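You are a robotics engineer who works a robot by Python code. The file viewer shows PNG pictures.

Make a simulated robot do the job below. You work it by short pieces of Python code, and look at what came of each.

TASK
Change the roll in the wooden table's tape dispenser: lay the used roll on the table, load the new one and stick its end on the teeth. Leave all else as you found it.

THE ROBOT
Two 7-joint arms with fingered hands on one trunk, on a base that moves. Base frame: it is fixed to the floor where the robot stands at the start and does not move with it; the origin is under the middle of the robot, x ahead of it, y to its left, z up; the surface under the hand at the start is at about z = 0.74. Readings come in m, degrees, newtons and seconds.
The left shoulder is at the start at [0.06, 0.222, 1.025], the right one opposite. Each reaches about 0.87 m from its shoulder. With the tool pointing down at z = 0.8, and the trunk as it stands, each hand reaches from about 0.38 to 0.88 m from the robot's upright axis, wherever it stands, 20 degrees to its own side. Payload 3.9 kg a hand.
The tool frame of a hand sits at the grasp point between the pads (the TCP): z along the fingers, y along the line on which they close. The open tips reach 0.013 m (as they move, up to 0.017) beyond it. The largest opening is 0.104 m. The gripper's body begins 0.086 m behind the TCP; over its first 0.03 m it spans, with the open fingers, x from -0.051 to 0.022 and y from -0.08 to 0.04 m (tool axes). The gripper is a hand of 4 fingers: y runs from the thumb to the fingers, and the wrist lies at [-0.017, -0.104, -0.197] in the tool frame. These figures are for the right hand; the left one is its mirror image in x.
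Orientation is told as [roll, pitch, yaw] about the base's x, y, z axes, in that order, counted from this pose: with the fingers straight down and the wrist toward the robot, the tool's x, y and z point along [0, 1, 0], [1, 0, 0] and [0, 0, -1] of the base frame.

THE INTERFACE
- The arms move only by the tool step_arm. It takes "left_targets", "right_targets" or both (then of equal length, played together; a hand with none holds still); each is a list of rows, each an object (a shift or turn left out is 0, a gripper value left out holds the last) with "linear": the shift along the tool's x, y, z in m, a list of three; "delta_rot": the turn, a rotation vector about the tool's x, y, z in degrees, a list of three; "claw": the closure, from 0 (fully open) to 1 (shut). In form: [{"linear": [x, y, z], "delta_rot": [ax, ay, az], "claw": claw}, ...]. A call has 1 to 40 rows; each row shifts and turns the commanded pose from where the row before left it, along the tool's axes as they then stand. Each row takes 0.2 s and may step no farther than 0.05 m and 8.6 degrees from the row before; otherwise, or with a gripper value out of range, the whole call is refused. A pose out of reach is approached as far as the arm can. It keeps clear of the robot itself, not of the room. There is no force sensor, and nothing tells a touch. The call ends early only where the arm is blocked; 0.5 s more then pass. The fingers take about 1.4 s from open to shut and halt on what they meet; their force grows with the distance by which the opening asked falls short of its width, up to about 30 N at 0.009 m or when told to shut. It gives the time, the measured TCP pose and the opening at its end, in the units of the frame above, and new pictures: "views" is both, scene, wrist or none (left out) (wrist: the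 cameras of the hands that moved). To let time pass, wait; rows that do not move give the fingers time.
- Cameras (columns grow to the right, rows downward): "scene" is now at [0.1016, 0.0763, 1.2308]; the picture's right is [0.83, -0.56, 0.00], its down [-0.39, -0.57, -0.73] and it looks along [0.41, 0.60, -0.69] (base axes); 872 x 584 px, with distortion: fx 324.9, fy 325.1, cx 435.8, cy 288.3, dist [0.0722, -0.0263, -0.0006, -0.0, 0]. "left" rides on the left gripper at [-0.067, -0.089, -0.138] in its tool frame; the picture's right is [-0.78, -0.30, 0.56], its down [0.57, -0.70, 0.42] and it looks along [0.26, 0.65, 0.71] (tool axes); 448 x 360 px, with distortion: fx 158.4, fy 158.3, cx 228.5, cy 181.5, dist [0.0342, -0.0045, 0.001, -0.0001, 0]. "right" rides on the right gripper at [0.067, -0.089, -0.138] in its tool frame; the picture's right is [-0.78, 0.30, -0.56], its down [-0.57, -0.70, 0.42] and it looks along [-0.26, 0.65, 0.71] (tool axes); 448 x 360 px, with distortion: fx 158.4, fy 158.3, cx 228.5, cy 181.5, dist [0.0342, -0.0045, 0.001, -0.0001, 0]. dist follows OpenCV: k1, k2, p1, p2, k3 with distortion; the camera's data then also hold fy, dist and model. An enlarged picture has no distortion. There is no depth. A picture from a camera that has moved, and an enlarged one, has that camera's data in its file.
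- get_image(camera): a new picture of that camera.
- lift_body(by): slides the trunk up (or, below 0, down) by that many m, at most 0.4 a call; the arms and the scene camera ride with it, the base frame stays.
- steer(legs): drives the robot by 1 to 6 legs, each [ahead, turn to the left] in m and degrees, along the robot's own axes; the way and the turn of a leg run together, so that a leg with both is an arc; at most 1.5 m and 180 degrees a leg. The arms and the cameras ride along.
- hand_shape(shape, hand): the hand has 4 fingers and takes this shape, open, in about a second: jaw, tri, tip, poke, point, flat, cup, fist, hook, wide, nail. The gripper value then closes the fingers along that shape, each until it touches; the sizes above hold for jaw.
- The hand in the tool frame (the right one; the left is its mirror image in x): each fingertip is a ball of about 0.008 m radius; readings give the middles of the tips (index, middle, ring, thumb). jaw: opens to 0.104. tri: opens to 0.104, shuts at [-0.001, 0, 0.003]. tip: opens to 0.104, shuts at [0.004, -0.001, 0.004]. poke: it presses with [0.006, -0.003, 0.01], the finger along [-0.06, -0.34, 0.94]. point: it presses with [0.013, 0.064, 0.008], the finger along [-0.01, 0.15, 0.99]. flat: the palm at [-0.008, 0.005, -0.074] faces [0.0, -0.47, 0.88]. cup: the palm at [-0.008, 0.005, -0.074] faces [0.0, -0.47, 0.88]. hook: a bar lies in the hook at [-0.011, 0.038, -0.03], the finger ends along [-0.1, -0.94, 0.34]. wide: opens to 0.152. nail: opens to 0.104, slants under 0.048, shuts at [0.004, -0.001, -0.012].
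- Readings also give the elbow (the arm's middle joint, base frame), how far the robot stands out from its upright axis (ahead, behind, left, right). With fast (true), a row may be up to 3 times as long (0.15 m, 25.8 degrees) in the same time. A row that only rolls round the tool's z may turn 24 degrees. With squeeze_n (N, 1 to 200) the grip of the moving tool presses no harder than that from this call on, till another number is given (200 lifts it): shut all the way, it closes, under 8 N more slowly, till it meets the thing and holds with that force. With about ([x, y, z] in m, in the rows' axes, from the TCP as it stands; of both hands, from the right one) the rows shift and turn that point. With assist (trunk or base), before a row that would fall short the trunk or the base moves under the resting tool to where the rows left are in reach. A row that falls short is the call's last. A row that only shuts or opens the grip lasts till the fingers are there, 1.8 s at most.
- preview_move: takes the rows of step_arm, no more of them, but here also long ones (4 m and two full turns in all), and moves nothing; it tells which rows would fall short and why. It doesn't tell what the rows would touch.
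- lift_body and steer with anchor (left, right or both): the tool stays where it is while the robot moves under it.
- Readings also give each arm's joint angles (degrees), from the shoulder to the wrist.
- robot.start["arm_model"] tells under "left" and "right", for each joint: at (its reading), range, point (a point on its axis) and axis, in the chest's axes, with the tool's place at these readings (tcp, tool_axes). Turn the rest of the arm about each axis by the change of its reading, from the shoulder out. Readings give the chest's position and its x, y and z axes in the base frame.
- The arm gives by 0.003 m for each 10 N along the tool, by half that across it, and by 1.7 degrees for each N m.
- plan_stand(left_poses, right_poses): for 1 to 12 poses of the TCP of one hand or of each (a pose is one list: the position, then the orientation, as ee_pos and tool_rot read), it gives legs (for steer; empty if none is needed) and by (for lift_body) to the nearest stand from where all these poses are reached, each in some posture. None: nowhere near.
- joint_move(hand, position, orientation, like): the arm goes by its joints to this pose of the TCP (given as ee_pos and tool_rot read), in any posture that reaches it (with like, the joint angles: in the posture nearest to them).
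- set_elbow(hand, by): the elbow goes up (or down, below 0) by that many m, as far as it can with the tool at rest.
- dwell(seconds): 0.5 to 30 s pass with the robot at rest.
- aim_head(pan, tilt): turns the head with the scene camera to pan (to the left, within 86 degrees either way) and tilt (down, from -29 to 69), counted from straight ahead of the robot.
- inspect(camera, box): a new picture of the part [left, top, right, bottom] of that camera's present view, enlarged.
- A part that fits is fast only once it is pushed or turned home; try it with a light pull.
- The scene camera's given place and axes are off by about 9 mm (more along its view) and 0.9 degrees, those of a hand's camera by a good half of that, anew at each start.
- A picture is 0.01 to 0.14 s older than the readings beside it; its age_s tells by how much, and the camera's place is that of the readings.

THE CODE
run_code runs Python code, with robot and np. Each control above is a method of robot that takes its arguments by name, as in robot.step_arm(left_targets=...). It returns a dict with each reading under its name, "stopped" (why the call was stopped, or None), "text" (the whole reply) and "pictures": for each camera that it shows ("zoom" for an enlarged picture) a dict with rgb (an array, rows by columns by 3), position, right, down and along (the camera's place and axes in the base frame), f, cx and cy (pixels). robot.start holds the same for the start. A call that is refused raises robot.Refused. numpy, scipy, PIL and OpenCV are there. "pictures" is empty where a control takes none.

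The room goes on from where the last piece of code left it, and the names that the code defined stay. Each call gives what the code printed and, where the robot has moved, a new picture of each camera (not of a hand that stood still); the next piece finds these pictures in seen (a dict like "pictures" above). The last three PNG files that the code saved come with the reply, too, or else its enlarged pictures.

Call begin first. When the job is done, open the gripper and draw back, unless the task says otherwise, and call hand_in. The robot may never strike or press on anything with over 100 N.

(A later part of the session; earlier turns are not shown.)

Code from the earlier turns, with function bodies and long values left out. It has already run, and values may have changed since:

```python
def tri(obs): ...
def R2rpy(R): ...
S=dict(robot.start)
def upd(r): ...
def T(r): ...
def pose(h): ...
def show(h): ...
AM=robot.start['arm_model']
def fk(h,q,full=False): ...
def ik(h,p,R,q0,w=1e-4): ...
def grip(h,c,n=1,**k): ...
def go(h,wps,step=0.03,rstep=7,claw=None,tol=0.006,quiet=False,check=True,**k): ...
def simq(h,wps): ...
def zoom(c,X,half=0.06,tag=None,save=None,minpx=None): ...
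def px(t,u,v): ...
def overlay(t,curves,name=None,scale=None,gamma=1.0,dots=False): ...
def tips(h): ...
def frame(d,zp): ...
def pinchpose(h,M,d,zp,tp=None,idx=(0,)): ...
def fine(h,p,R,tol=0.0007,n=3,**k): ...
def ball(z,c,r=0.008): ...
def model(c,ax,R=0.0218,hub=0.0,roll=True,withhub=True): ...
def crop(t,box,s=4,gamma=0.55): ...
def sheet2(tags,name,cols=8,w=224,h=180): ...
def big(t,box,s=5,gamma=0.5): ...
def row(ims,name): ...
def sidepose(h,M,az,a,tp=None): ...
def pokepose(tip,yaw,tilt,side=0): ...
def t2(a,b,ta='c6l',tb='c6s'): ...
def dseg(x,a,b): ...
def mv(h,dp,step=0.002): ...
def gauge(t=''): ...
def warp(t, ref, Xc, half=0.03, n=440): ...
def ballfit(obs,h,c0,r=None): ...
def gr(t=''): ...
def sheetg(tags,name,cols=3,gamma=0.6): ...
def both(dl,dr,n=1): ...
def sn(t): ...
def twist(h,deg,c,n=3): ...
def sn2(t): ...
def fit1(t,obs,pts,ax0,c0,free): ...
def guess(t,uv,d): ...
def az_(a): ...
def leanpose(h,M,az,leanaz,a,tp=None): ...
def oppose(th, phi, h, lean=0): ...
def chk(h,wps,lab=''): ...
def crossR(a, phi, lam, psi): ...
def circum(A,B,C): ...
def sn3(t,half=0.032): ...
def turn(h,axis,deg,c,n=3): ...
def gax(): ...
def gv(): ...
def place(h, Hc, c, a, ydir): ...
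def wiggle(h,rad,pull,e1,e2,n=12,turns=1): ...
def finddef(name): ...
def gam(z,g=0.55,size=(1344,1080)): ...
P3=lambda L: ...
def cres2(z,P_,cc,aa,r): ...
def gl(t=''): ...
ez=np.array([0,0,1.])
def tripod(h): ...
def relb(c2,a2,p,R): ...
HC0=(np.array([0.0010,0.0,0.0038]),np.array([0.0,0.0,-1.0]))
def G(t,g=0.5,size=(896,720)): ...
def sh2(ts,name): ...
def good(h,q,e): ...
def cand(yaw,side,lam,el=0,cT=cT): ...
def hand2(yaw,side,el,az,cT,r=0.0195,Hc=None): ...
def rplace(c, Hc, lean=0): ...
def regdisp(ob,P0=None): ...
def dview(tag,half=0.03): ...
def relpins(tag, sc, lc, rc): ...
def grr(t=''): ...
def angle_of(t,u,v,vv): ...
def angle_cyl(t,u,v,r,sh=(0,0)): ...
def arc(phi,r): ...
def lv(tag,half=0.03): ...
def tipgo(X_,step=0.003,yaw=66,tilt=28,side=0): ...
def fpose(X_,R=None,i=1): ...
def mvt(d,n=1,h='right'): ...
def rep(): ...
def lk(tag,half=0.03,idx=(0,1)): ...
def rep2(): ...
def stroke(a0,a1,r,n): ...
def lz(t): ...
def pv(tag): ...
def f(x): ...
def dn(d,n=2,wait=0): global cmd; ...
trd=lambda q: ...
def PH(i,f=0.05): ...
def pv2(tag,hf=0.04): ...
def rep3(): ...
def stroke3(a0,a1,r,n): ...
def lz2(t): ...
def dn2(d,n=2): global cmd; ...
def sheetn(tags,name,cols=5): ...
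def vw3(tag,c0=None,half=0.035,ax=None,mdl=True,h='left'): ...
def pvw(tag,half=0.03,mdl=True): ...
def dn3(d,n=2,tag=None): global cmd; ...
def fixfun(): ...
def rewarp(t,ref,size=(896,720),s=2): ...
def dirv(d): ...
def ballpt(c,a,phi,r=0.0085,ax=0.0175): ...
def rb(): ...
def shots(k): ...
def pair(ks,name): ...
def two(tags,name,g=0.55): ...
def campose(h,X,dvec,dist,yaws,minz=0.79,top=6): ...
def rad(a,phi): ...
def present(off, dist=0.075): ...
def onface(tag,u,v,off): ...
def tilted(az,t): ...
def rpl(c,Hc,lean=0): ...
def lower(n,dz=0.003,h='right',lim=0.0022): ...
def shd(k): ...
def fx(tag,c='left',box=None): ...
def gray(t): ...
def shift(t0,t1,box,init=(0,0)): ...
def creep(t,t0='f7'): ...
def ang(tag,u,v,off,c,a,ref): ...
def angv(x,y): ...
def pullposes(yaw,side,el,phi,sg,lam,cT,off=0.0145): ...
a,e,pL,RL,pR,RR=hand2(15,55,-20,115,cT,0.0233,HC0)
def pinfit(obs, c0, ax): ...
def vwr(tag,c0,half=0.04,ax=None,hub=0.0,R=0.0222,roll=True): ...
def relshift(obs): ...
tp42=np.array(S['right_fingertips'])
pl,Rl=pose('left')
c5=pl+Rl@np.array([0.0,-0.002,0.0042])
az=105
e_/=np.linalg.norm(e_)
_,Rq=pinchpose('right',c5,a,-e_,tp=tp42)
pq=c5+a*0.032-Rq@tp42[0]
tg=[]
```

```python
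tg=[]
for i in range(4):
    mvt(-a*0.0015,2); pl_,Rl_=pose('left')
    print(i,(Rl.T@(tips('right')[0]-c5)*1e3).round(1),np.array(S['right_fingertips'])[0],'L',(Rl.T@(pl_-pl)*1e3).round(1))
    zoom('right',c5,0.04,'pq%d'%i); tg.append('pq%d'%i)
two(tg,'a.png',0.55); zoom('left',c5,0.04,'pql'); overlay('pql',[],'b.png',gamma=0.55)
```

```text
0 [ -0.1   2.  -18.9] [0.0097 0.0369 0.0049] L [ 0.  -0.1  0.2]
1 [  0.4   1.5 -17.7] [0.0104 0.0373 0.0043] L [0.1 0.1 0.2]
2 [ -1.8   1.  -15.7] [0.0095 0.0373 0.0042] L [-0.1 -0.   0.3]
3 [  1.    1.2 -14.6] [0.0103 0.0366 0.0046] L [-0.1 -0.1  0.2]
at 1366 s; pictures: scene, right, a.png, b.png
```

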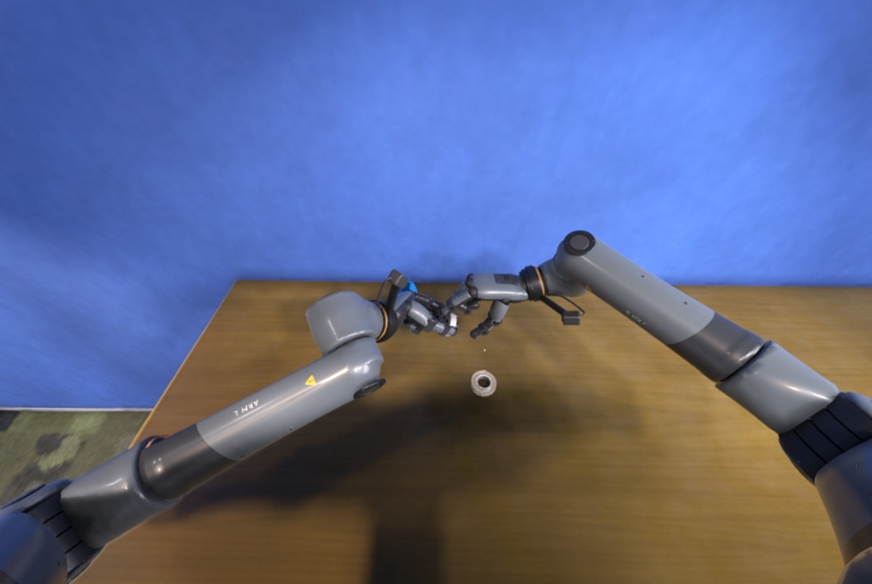

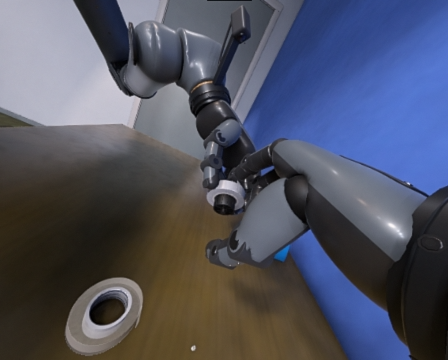

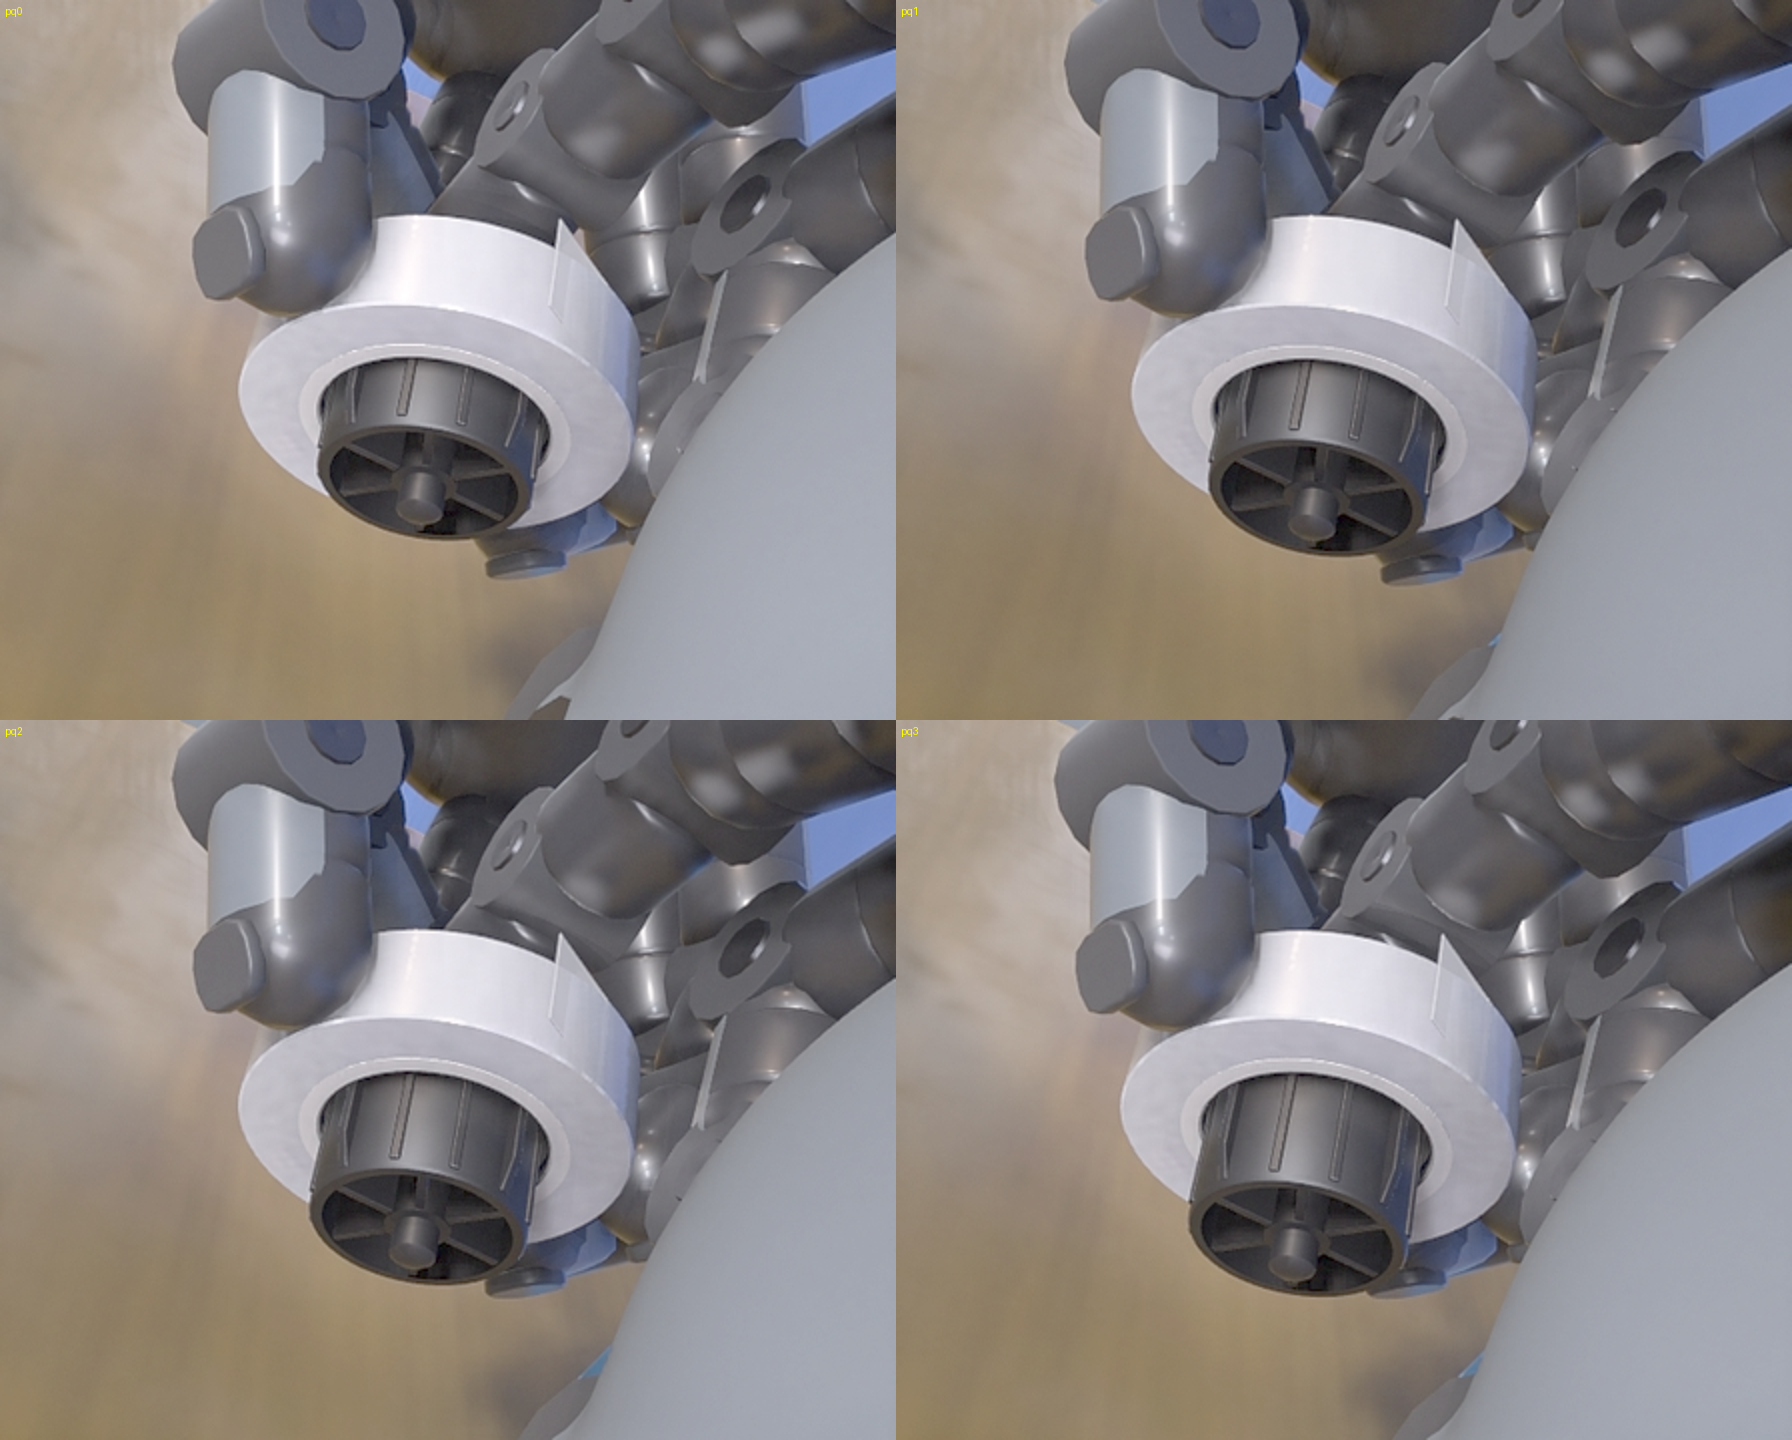

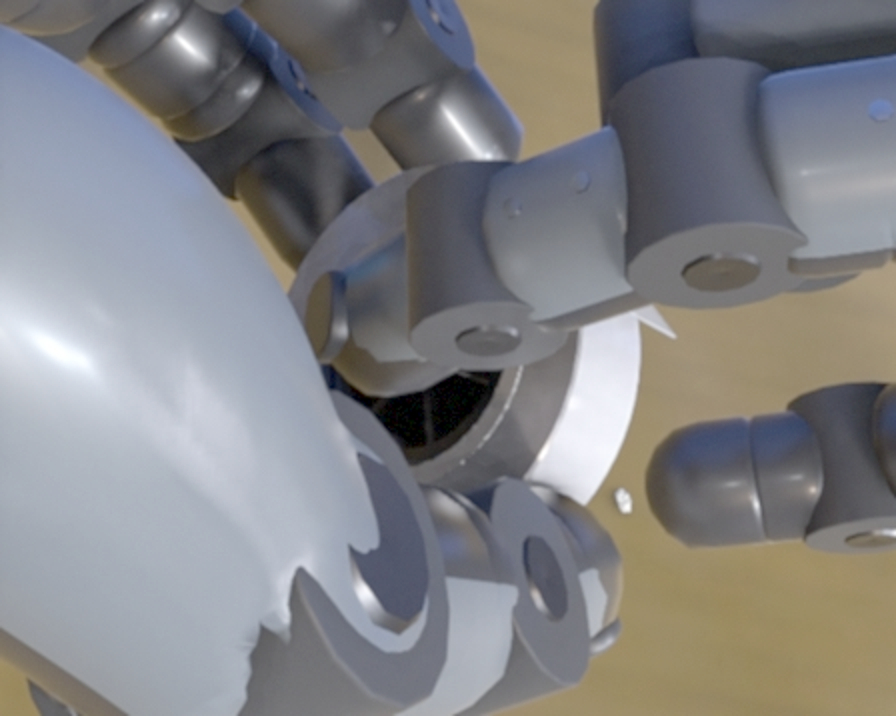

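```python
mvt(a*0.008,2); mvt(e_*0.045,4); mvt(e_*0.02-a*0.04,2); show('right')
def lpose(yaw,side,el,c,Hc=None):
    Hc=HC0 if Hc is None else Hc
    d=az_(yaw); s=np.cross(ez,d); d=np.cos(np.radians(el))*d+np.sin(np.radians(el))*ez; up=np.cross(d,s)
    a=np.cos(np.radians(side))*up+np.sin(np.radians(side))*s
    return (a,)+place('left',Hc,np.array(c,float),a,d)
qL0=np.array(S['left_joint angles']); qR0=np.array(S['right_joint angles'])
cH=np.array([0.68,0.04,0.90])
for yaw,side,el in [(0,90,0),(0,80,-20),(0,85,-40),(10,75,-20),(0,90,-60),(-10,80,-20),(15,80,-40)]:
    a_,pL_,RL_=lpose(yaw,side,el,cH); ql,el_=ik('left',pL_,RL_,qL0,w=3e-3)
    print((yaw,side,el),'L',np.round(R2rpy(RL_)),np.round(ql),round(el_,3),fk('left',ql,True)[2][3].round(2))
    for th in (-25,0,25,155,180,205):
        y=np.cos(np.radians(th))*RL_[:,0]+np.sin(np.radians(th))*RL_[:,1]; RR_=frame(y,a_); pR_=cH-a_*0.02
        wr=pR_+RR_@np.array([-0.017,-0.104,-0.197]); cm=pR_+RR_@np.array([0.067,-0.089,-0.138])
        if wr[2]<0.83 or cm[2]<0.8 or wr[0]>0.8: continue
        q,er=ik('right',pR_,RR_,qR0,w=3e-3)
        if er<0.01: print('    ',th,'R',np.round(R2rpy(RR_)),np.round(q),'elb',fk('right',q,True)[2][3].round(2),'wr',wr.round(2),'cam',cm.round(2))
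```

```text
right pos [ 0.6762 -0.0261  0.8781] rpy [ 14.2 -32.5  82. ] gap 0.0617 q [38.1, 55.9, -34.2, 90.4, 133.0, -67.7, -62.6] elbow [ 0.3889 -0.349   1.0139] t 1369.4
(0, 90, 0) L [-90.   0.   0.] [ 16.  39. -47. 110.  27.   1. 101.] 0.0 [0.31 0.46 0.9 ]
solution.py:74: UserWarning: Gimbal lock detected. Setting third angle to zero since it is not possible to uniquely determine all angles.
     0 R [90. 90.  0.] [ 62.  73. -71. 108. 134. -44. 113.] elb [ 0.4  -0.37  1.12] wr [ 0.66 -0.18  1.  ] cam [ 0.75 -0.12  0.99]
     25 R [90. 65.  0.] [ 57.  77. -72. 118. 121. -23. 103.] elb [ 0.38 -0.39  1.12] wr [ 0.62 -0.18  0.99] cam [ 0.7  -0.12  1.01]
(0, 80, -20) L [-80.  20.   0.] [ 21.  43. -43. 118.  46. -28. 101.] 0.0 [0.33 0.48 0.93]
     0 R [-116.   68.  153.] [  94.   62. -133.   94.   22.   55. -116.] elb [ 0.45 -0.32  1.19] wr [ 0.69 -0.19  0.97] cam [ 0.76 -0.13  0.93]
     25 R [154.  80.  60.] [ 53.  73. -66. 109. 142. -36. 100.] elb [ 0.38 -0.38  1.1 ] wr [ 0.64 -0.19  0.97] cam [ 0.73 -0.13  0.97]
(0, 85, -40) L [-85.  40.   0.] [ 20.  37. -35. 118.  57. -44. 107.] 0.0 [0.33 0.46 0.91]
     25 R [-104.   74.  163.] [ 100.   63. -138.   99.   21.   49. -117.] elb [ 0.45 -0.31  1.22] wr [ 0.68 -0.18  0.99] cam [ 0.76 -0.13  0.96]
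(10, 75, -20) L [-75.  20.  10.] [ 16.  36. -41. 121.  26. -39. 112.] 0.0 [0.31 0.45 0.89]
     0 R [-125.   65.  152.] [  89.   56. -131.   83.   20.   68. -117.] elb [ 0.47 -0.3   1.17] wr [ 0.72 -0.19  0.95] cam [ 0.79 -0.12  0.92]
     25 R [163.  75.  77.] [ 54.  67. -65.  97. 151. -49.  88.] elb [ 0.4  -0.37  1.08] wr [ 0.67 -0.2   0.95] cam [ 0.75 -0.13  0.95]
(0, 90, -60) L [-90.  60.   0.] [ 20.  32. -31. 117.  63. -57. 121.] 0.0 [0.34 0.44 0.9 ]
     155 R [90. -5.  0.] [ 12.  53. -28. 109. 150. -18. -11.] elb [ 0.29 -0.36  0.95] wr [ 0.58 -0.18  0.87] cam [ 0.59 -0.12  0.96]
     180 R [ 90. -30.  -0.] [ 10.  41. -21.  97. 160. -37. -48.] elb [ 0.29 -0.32  0.91] wr [ 0.6  -0.18  0.83] cam [ 0.57 -0.12  0.91]
(-10, 80, -20) L [-80.  20. -10.] [ 22.  38. -34. 113.  73. -38.  72.] 0.0 [0.34 0.46 0.92]
     0 R [-116.   68.  143.] [  87.   71. -124.  104.   19.   41. -113.] elb [ 0.42 -0.35  1.18] wr [ 0.65 -0.19  0.97] cam [ 0.73 -0.14  0.93]
     25 R [154.  80.  50.] [ 59.  78. -76. 118. 141. -20. 108.] elb [ 0.37 -0.39  1.13] wr [ 0.6  -0.18  0.97] cam [ 0.7  -0.14  0.97]
(15, 80, -40) L [-80.  40.  15.] [ 15.  31. -37. 123.  31. -50. 125.] 0.0 [0.31 0.43 0.88]
     25 R [-117.   73.  163.] [ 65.  62. -73.  86. 151. -67. 105.] elb [ 0.44 -0.34  1.11] wr [ 0.73 -0.18  0.97] cam [ 0.79 -0.11  0.95]
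at 1369 s; pictures: scene, right
```

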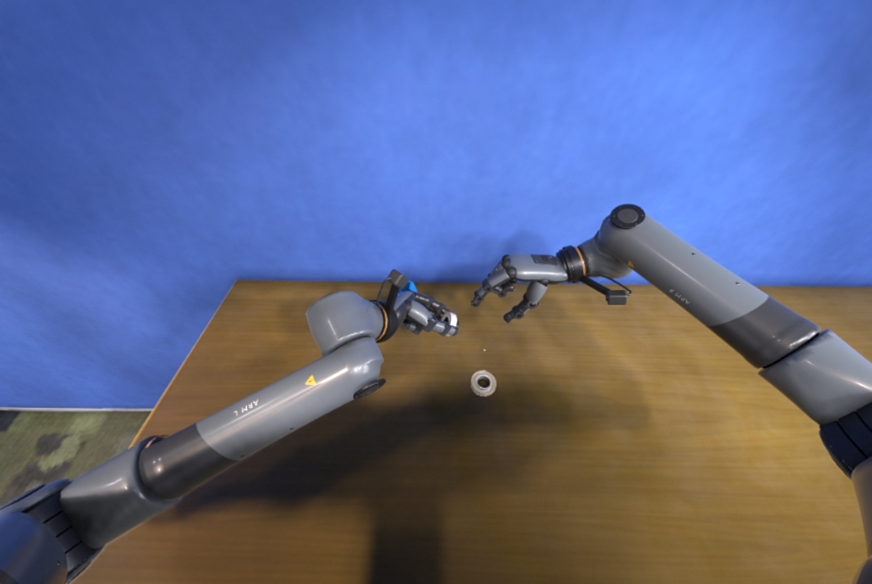

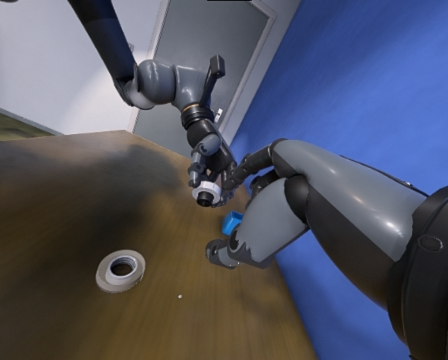

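```python
cH=np.array([0.68,0.04,0.88])
aH,pLH,RLH=lpose(0,82,-20,cH)
chk('left',[(pLH,RLH)])
for th in (0,10,20):
    y=np.cos(np.radians(th))*RLH[:,0]+np.sin(np.radians(th))*RLH[:,1]; RRH=frame(y,aH)
    Rm=T([30,20,20])
    wp=[(np.array([0.67,-0.08,0.92]),T([10,-10,50])),(np.array([0.67,-0.09,0.92]),T([35,30,15])),(cH-aH*0.10+[0,0,0.03],RRH),(cH-aH*0.02,RRH)]
    o=simq('right',wp); print(th,[np.round(q) for q,e in o[::3]]); chk('right',wp)
print(AM['right']['range'])
```

```text
left [ 20.  43. -45. 116.  45. -23. 101.] err 0.0 elb [0.33 0.48 0.92] maxflex 121.0 min|q6| 23.0
0 [array([ 36.,  66., -35., 103., 126., -55., -48.]), array([ 41.,  79., -40., 120.,  98., -51.,  10.]), array([ 51.,  73., -46., 107., 105., -71.,  45.]), array([ 51.,  68., -49.,  93., 123., -78.,  79.]), array([ 44.,  71., -51.,  94., 144., -69., 115.])]
 right [ 48.  63. -55.  96. 138. -61. 121.] err 0.0 elb [ 0.4  -0.36  1.06] maxflex 123.0 min|q6| 44.0
10 [array([ 36.,  66., -35., 103., 126., -55., -48.]), array([ 41.,  79., -40., 120.,  98., -51.,  10.]), array([ 51.,  73., -46., 107., 105., -71.,  45.]), array([ 47.,  70., -48.,  96., 126., -72.,  82.]), array([ 43.,  70., -51., 101., 138., -57., 112.])]
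 right [ 45.  65. -54. 102. 134. -53. 116.] err 0.0 elb [ 0.39 -0.37  1.06] maxflex 123.0 min|q6| 44.0
20 [array([ 36.,  66., -35., 103., 126., -55., -48.]), array([ 41.,  79., -40., 120.,  98., -51.,  10.]), array([ 51.,  73., -46., 107., 105., -71.,  45.]), array([ 44.,  72., -46., 100., 126., -67.,  79.]), array([ 40.,  72., -50., 106., 134., -49., 106.])]
 right [ 43.  68. -54. 107. 130. -45. 111.] err 0.0 elb [ 0.38 -0.38  1.06] maxflex 123.0 min|q6| 44.0
[[-66.0, 170.0], [-23.0, 147.0], [-147.0, 147.0], [2.0, 144.0], [-164.0, 164.0], [-115.0, 115.0], [-172.0, 172.0]]
at 1369 s; pictures: none, as the robot has not moved
```

```python
th=5; y=np.cos(np.radians(th))*RLH[:,0]+np.sin(np.radians(th))*RLH[:,1]; RRH=frame(y,aH)
go('right',[(np.array([0.67,-0.08,0.92]),T([10,-10,50])),(np.array([0.67,-0.09,0.92]),T([35,30,15]))],step=0.03,rstep=8)
upd(robot.hand_shape(shape='tri',hand='right')); S['right_shape']='tri'
grip('right',0.67,1); upd(robot.dwell(seconds=0.5)); tt67=np.array(S['right_fingertips']); print(tt67,S['right_finger_gap'])
go('left',[(pLH,RLH)],step=0.01,rstep=3); fine('left',pLH,RLH)
go('right',[(cH-aH*0.10+[0,0,0.03],RRH),(cH-aH*0.07,RRH)],step=0.03,rstep=8)
def vwh(tag,c0,half=0.04,ax=None,hub=0.0,R=0.0222,roll=True,cz=None,mdl=True):
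    ax=aH if ax is None else ax
    for c,nm in (('right','a.png'),('left','b.png'),('scene','c.png')):
        z=zoom(c,c0 if cz is None else cz,half,tag+c[0],minpx=18); tp=tips('right')
        overlay(z,([(ball(z,tp[i]),(255,255,0)) for i in (0,1,3)]+model(c0,ax,R,hub=hub,roll=roll)) if mdl else [],nm,gamma=0.6)
pl,Rl=pose('left'); c6=pl+Rl@np.array([0.0,-0.0015,0.0042])
vwh('ch1',c6,hub=-0.008)
```

```text
right pos [ 0.6691 -0.0892  0.9216] rpy [35.1 30.3 15.2] gap 0.0617 q [56.2, 75.7, -53.3, 107.3, 108.4, -67.2, 44.0] elbow [ 0.3811 -0.3868  1.1254] t 1372.6
[[ 0.0096  0.0253  0.0042]
 [-0.0112  0.0253  0.0036]
 [-0.0306 -0.0072 -0.0529]
 [-0.0001 -0.0257  0.0034]] 0.0339
left pos [0.6793 0.0432 0.8822] rpy [-82.1  20.1   0.3] gap 0.0343 q [18.7, 41.1, -44.1, 115.8, 44.7, -24.3, 99.5] elbow [0.318  0.4724 0.9153] t 1378.4
left pos [0.6815 0.0427 0.8821] rpy [-82.   19.6  -0.1] gap 0.0342 q [19.5, 41.7, -44.5, 115.4, 46.0, -23.4, 98.5] elbow [0.3236 0.4763 0.9188] t 1380.5
right pos [ 0.6756 -0.0295  0.8711] rpy [-117.    72.8  151.4] gap 0.0339 q [47.9, 69.4, -58.7, 95.4, 143.9, -60.5, 109.4] elbow [ 0.3832 -0.3753  1.0775] t 1384.0
at 1384 s; pictures: scene, right, left, a.png, b.png, c.png
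```

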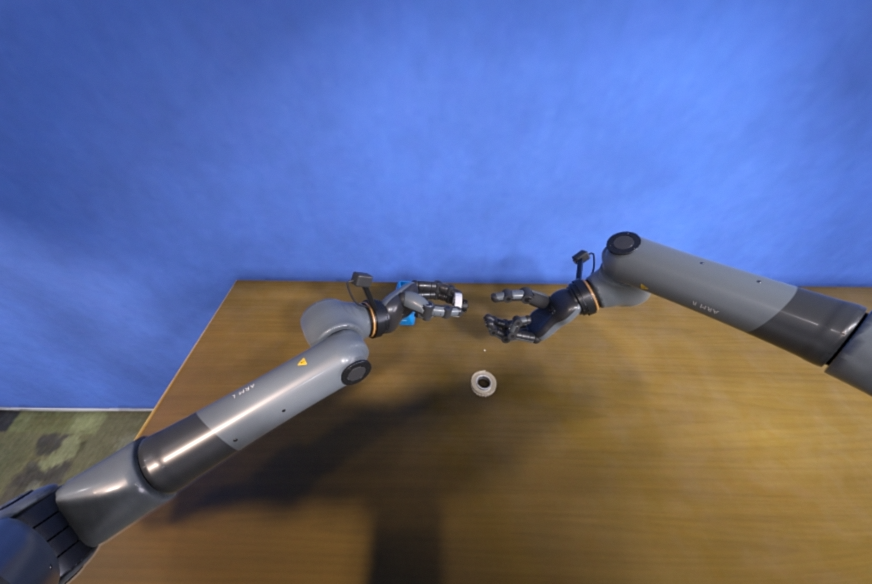

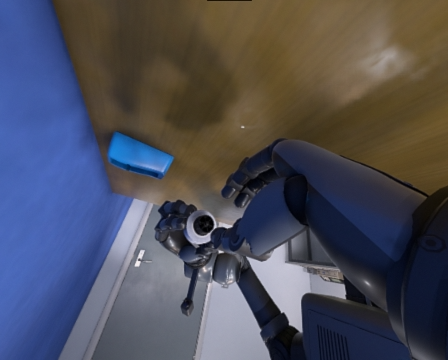

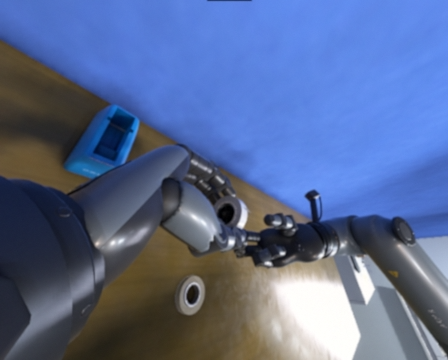

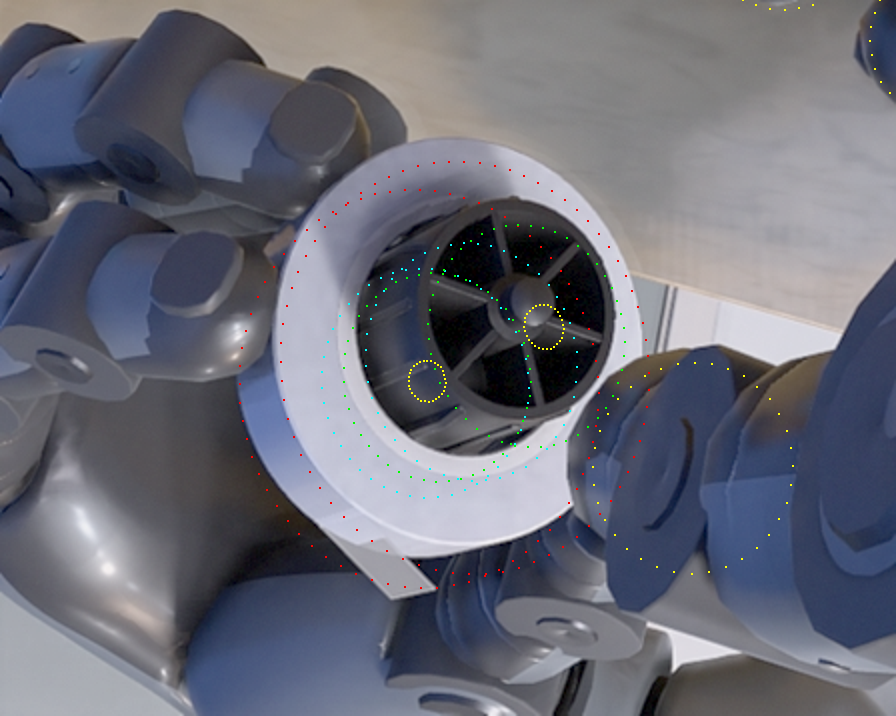

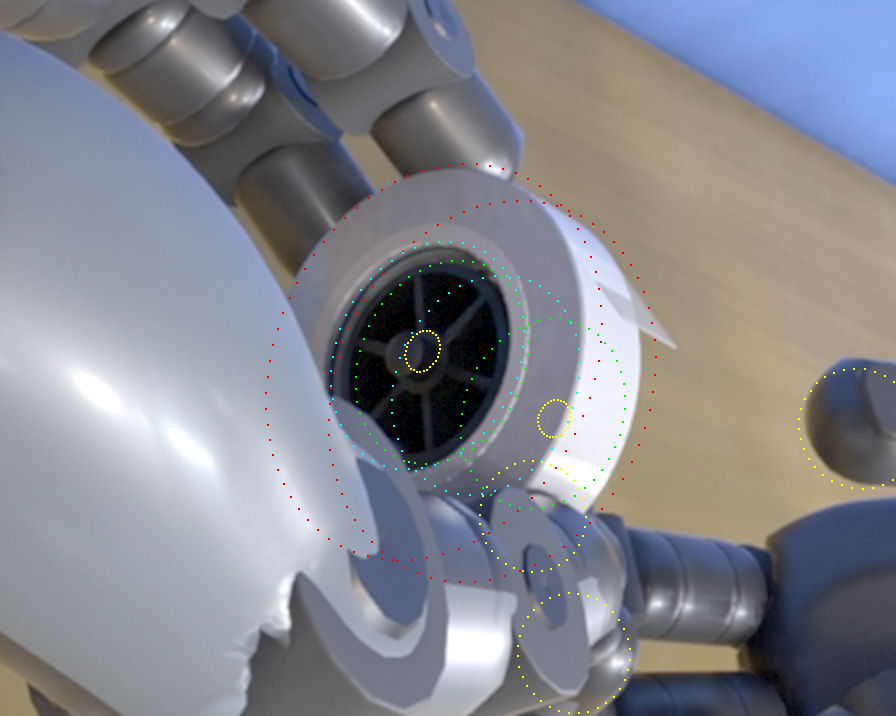

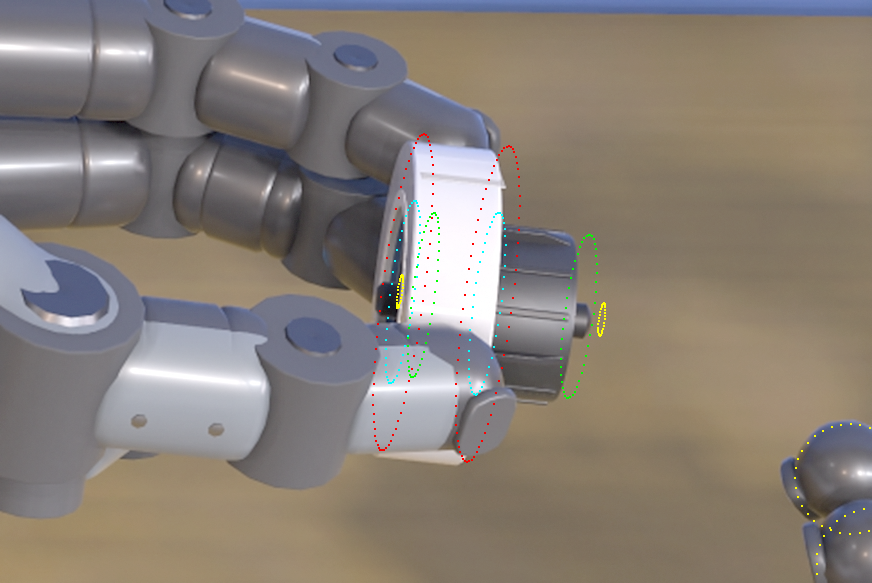

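```python
Po,eo=tri([px('ch1r',533,296),px('ch1s',591,321)]); Pi,ei=tri([px('ch1l',404,350),px('ch1s',378,298)])
print(Po,np.round(eo,4),Pi,np.round(ei,4),np.linalg.norm(Po-Pi),(Pi-Po)/np.linalg.norm(Po-Pi),aH)
# scene bias from the right balls: real vs model about (0,0)
ch=pinfit([('ch1r',533,296,-0.0146),('ch1s',591,321,-0.0146),('ch1l',404,350,0.0146),('ch1s',378,298,0.0146)],c6,aH); print(ch,Rl.T@(ch-pl))
HH=np.array([-0.0008,0.002,0.0038])   # point on the hub's axis in the plane of the right tips
pC=(Po+aH*(0.0036+0.0025))-RRH@HH
fine('right',pC-aH*0.012,RRH,step=0.012)
vwh('ch2',ch+aH*0.0068,hub=-0.0068)
```

```text
[0.6803 0.0186 0.8767] [0.0003 0.0003] [0.6792 0.049  0.8829] [0.0003 0.0003] 0.031061455366202737 [-0.0351  0.9787  0.2024] [0.0476 0.9903 0.1308]
res [0.86 0.58 1.19 1.  ]
[0.6801 0.0335 0.8791] [0.002  0.0002 0.0107]
right pos [0.6831 0.0085 0.8779] rpy [-116.8   72.8  151. ] gap 0.0339 q [51.9, 66.8, -61.6, 97.1, 142.7, -55.9, 113.4] elbow [ 0.3985 -0.3652  1.0798] t 1386.7
at 1387 s; pictures: scene, right, a.png, b.png, c.png
```

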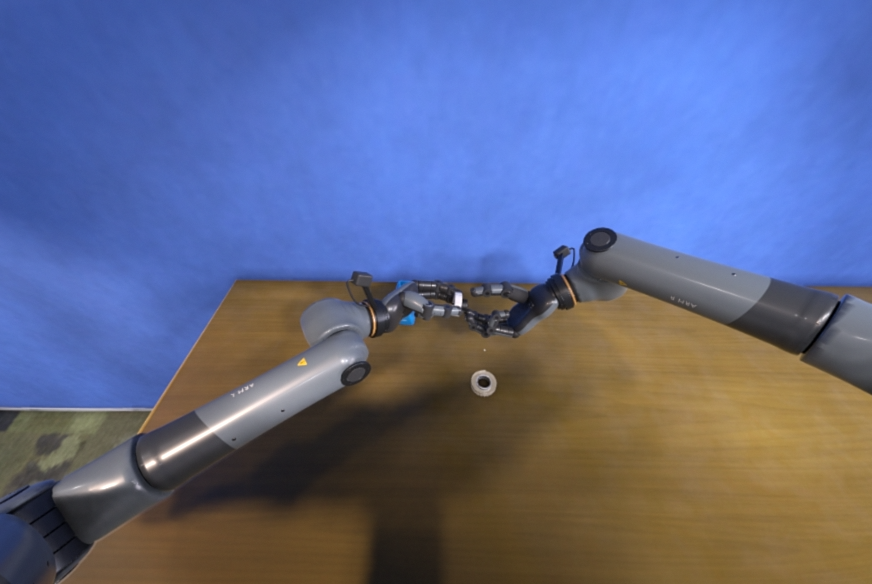

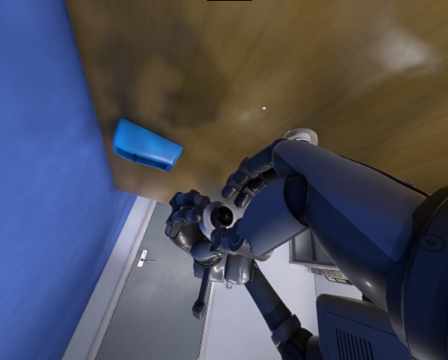

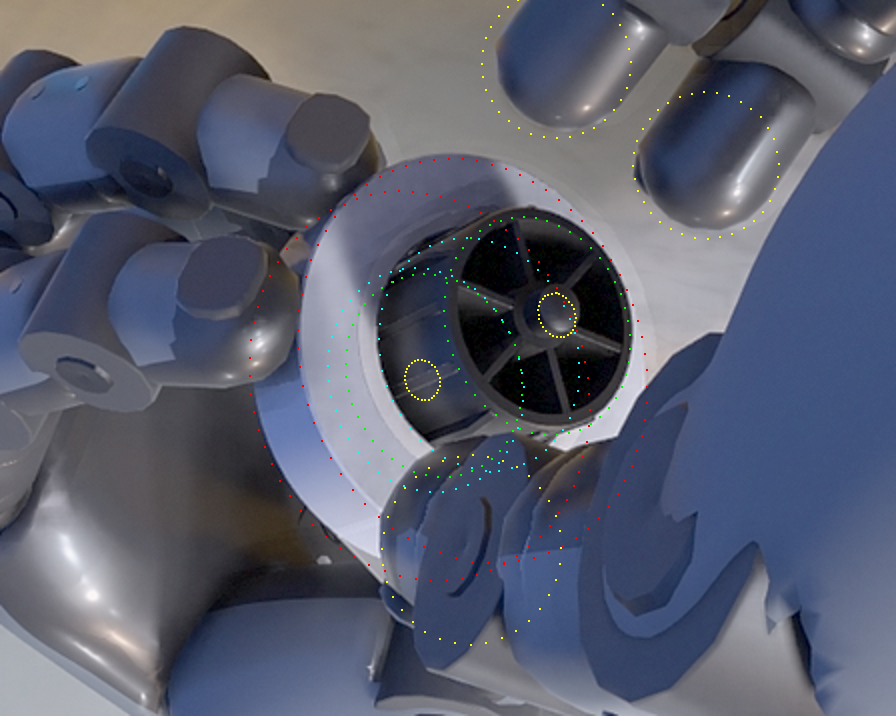

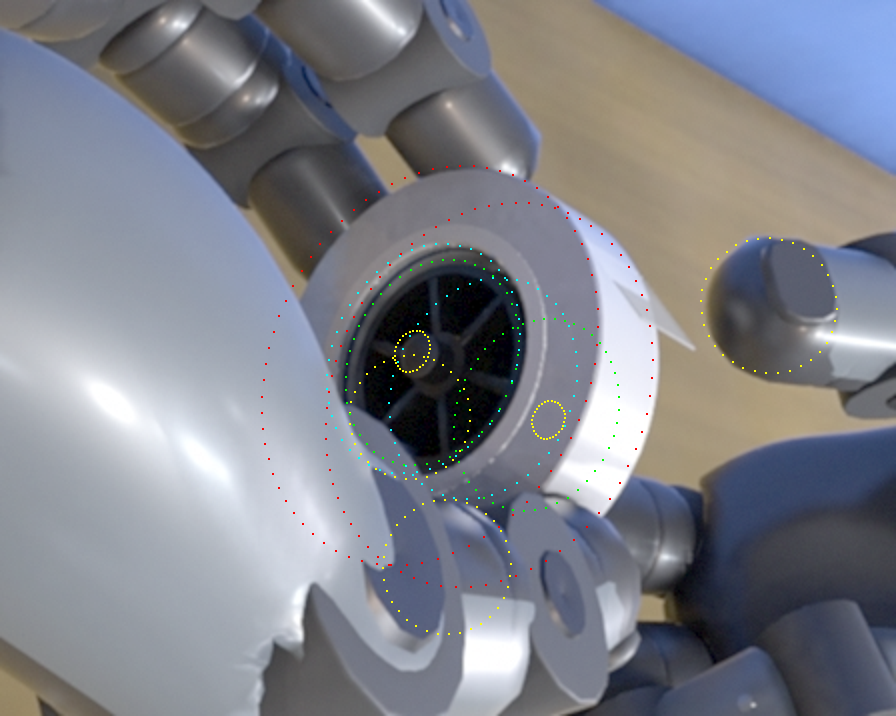

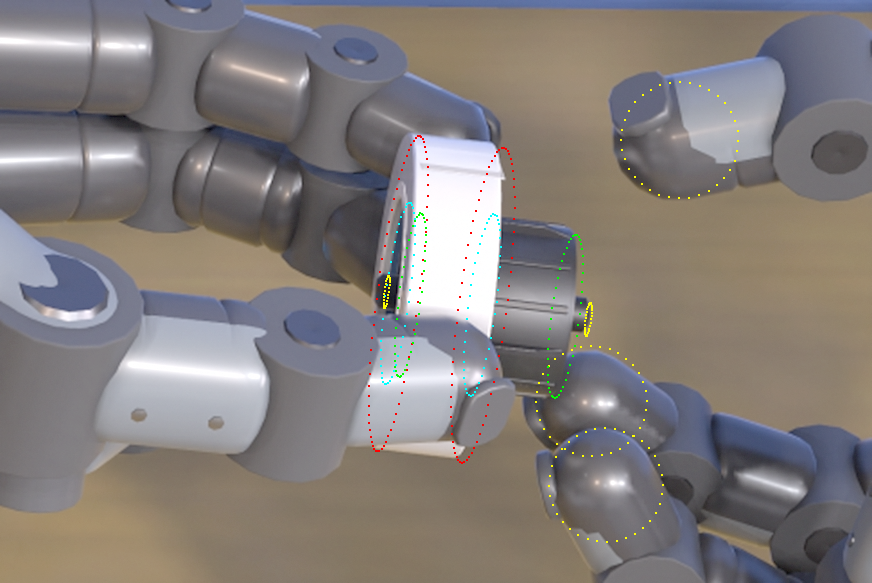

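```python
pl,Rl=pose('left'); pr0=pose('right')[0]
for d in (0.005,0.004,0.002,0.0015):
    mvt(aH*d,2); print('R',((pose('right')[0]-pr0)@aH*1e3).round(1),'L',(Rl.T@(pose('left')[0]-pl)*1e3).round(1),(np.array(S['right_fingertips'])-tt67)[[0,1,3]].round(4).tolist())
vwh('ch3',ch+aH*0.0068,hub=-0.0068)
```

```text
R 5.2 L [-0.1 -0.  -0. ] [[0.0, 0.0, 0.0], [0.0, 0.0, 0.0], [0.0, 0.0, 0.0]]
R 9.6 L [-0.1 -0.1 -0. ] [[0.0, 0.0, 0.0], [0.0, 0.0, 0.0], [0.0, 0.0, 0.0]]
R 11.1 L [-0.1 -0.  -0. ] [[0.0, 0.0, 0.0], [0.0, 0.0, 0.0], [0.0, 0.0, 0.0]]
R 13.2 L [ 0.   0.1 -0.2] [[0.0, 0.0, 0.0], [0.0, 0.0, 0.0], [0.0, 0.0, 0.0]]
at 1390 s; pictures: scene, right, a.png, b.png, c.png
```

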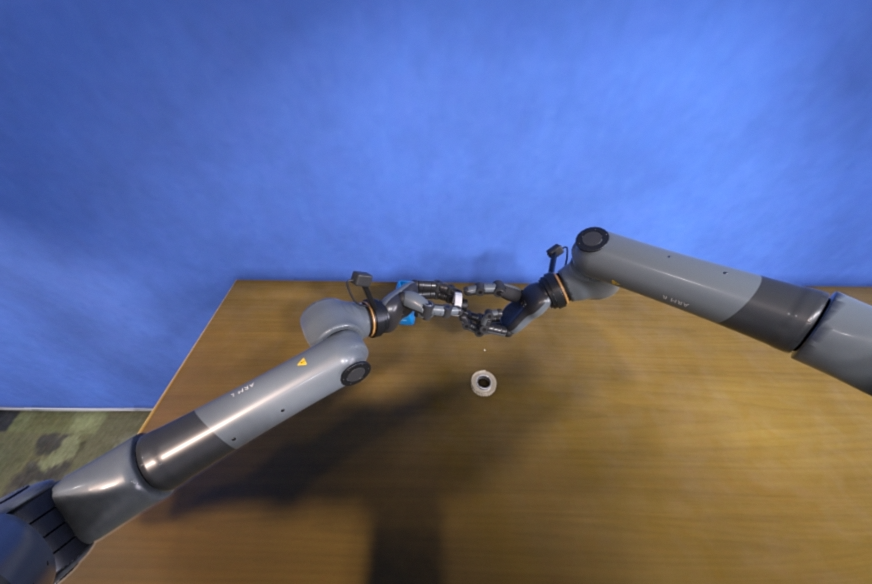

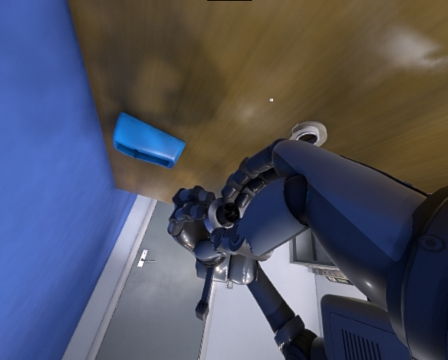

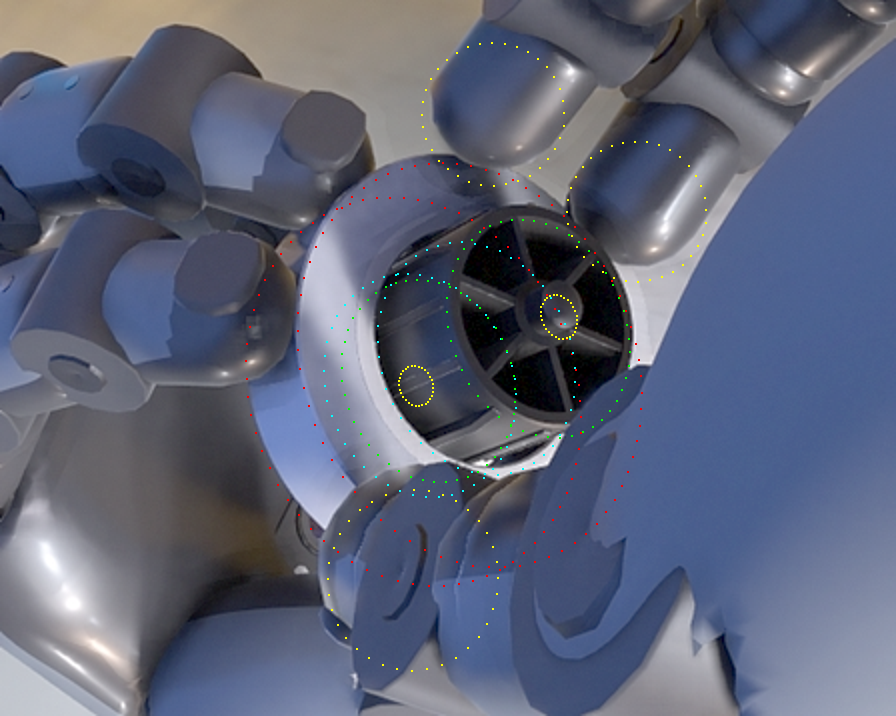

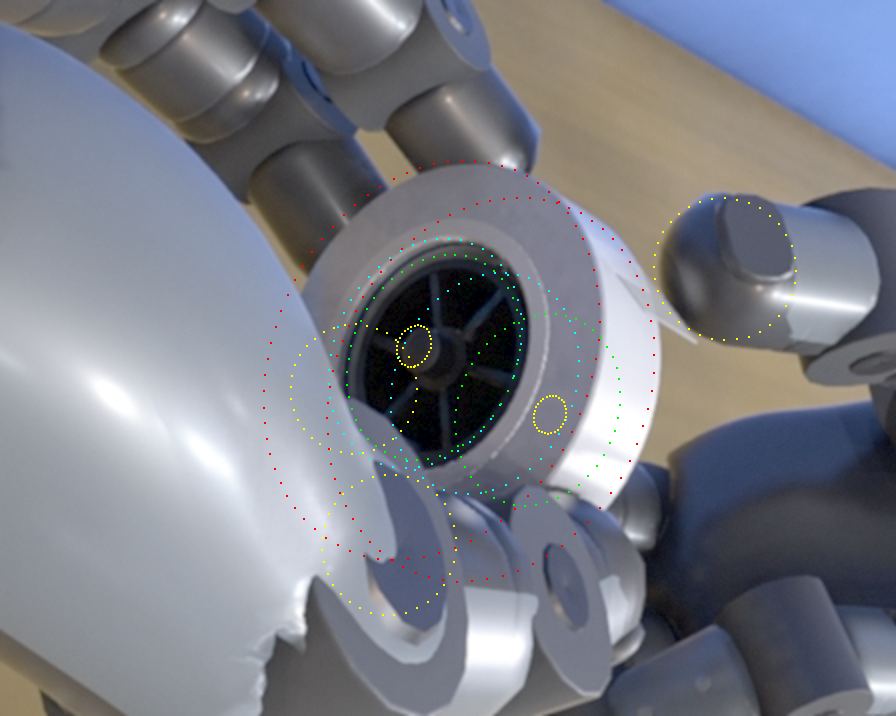

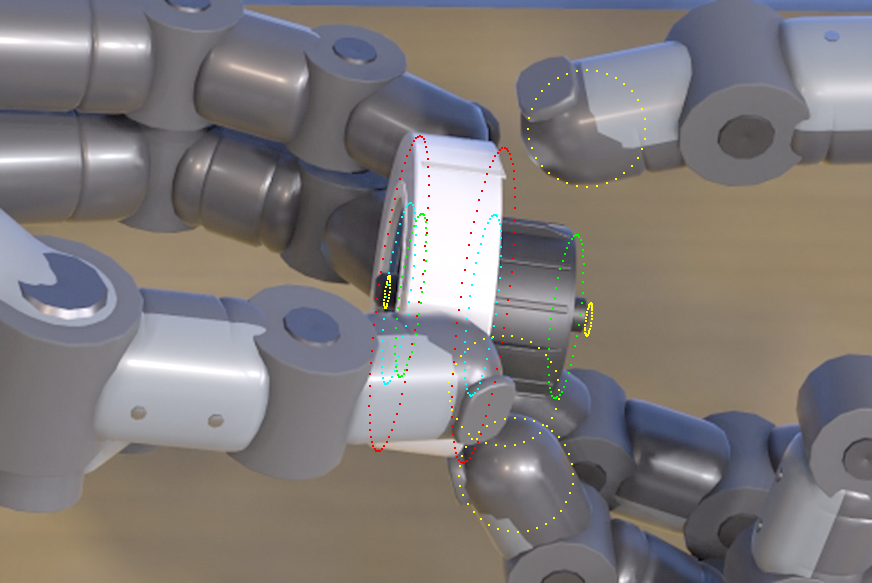

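```python
grip('right',1.0,1,squeeze_n=7); upd(robot.dwell(seconds=0.8)); show('right'); print(np.array(S['right_fingertips'])[[0,1,3]],(Rl.T@(pose('left')[0]-pl)*1e3).round(1))
vwh('ch4',ch+aH*0.0068,hub=-0.0068,mdl=False)
```

```text
right pos [0.6831 0.0214 0.8799] rpy [-116.7   72.9  151.2] gap 0.0181 q [52.7, 65.7, -62.0, 97.7, 141.8, -54.6, 115.0] elbow [ 0.4059 -0.3652  1.0761] t 1392.6
[[ 0.0078  0.0164  0.0033]
 [-0.0118  0.0184  0.0038]
 [ 0.0001 -0.0165  0.0028]] [-0.2 -0.1 -0.4]
at 1393 s; pictures: scene, right, a.png, b.png, c.png
```

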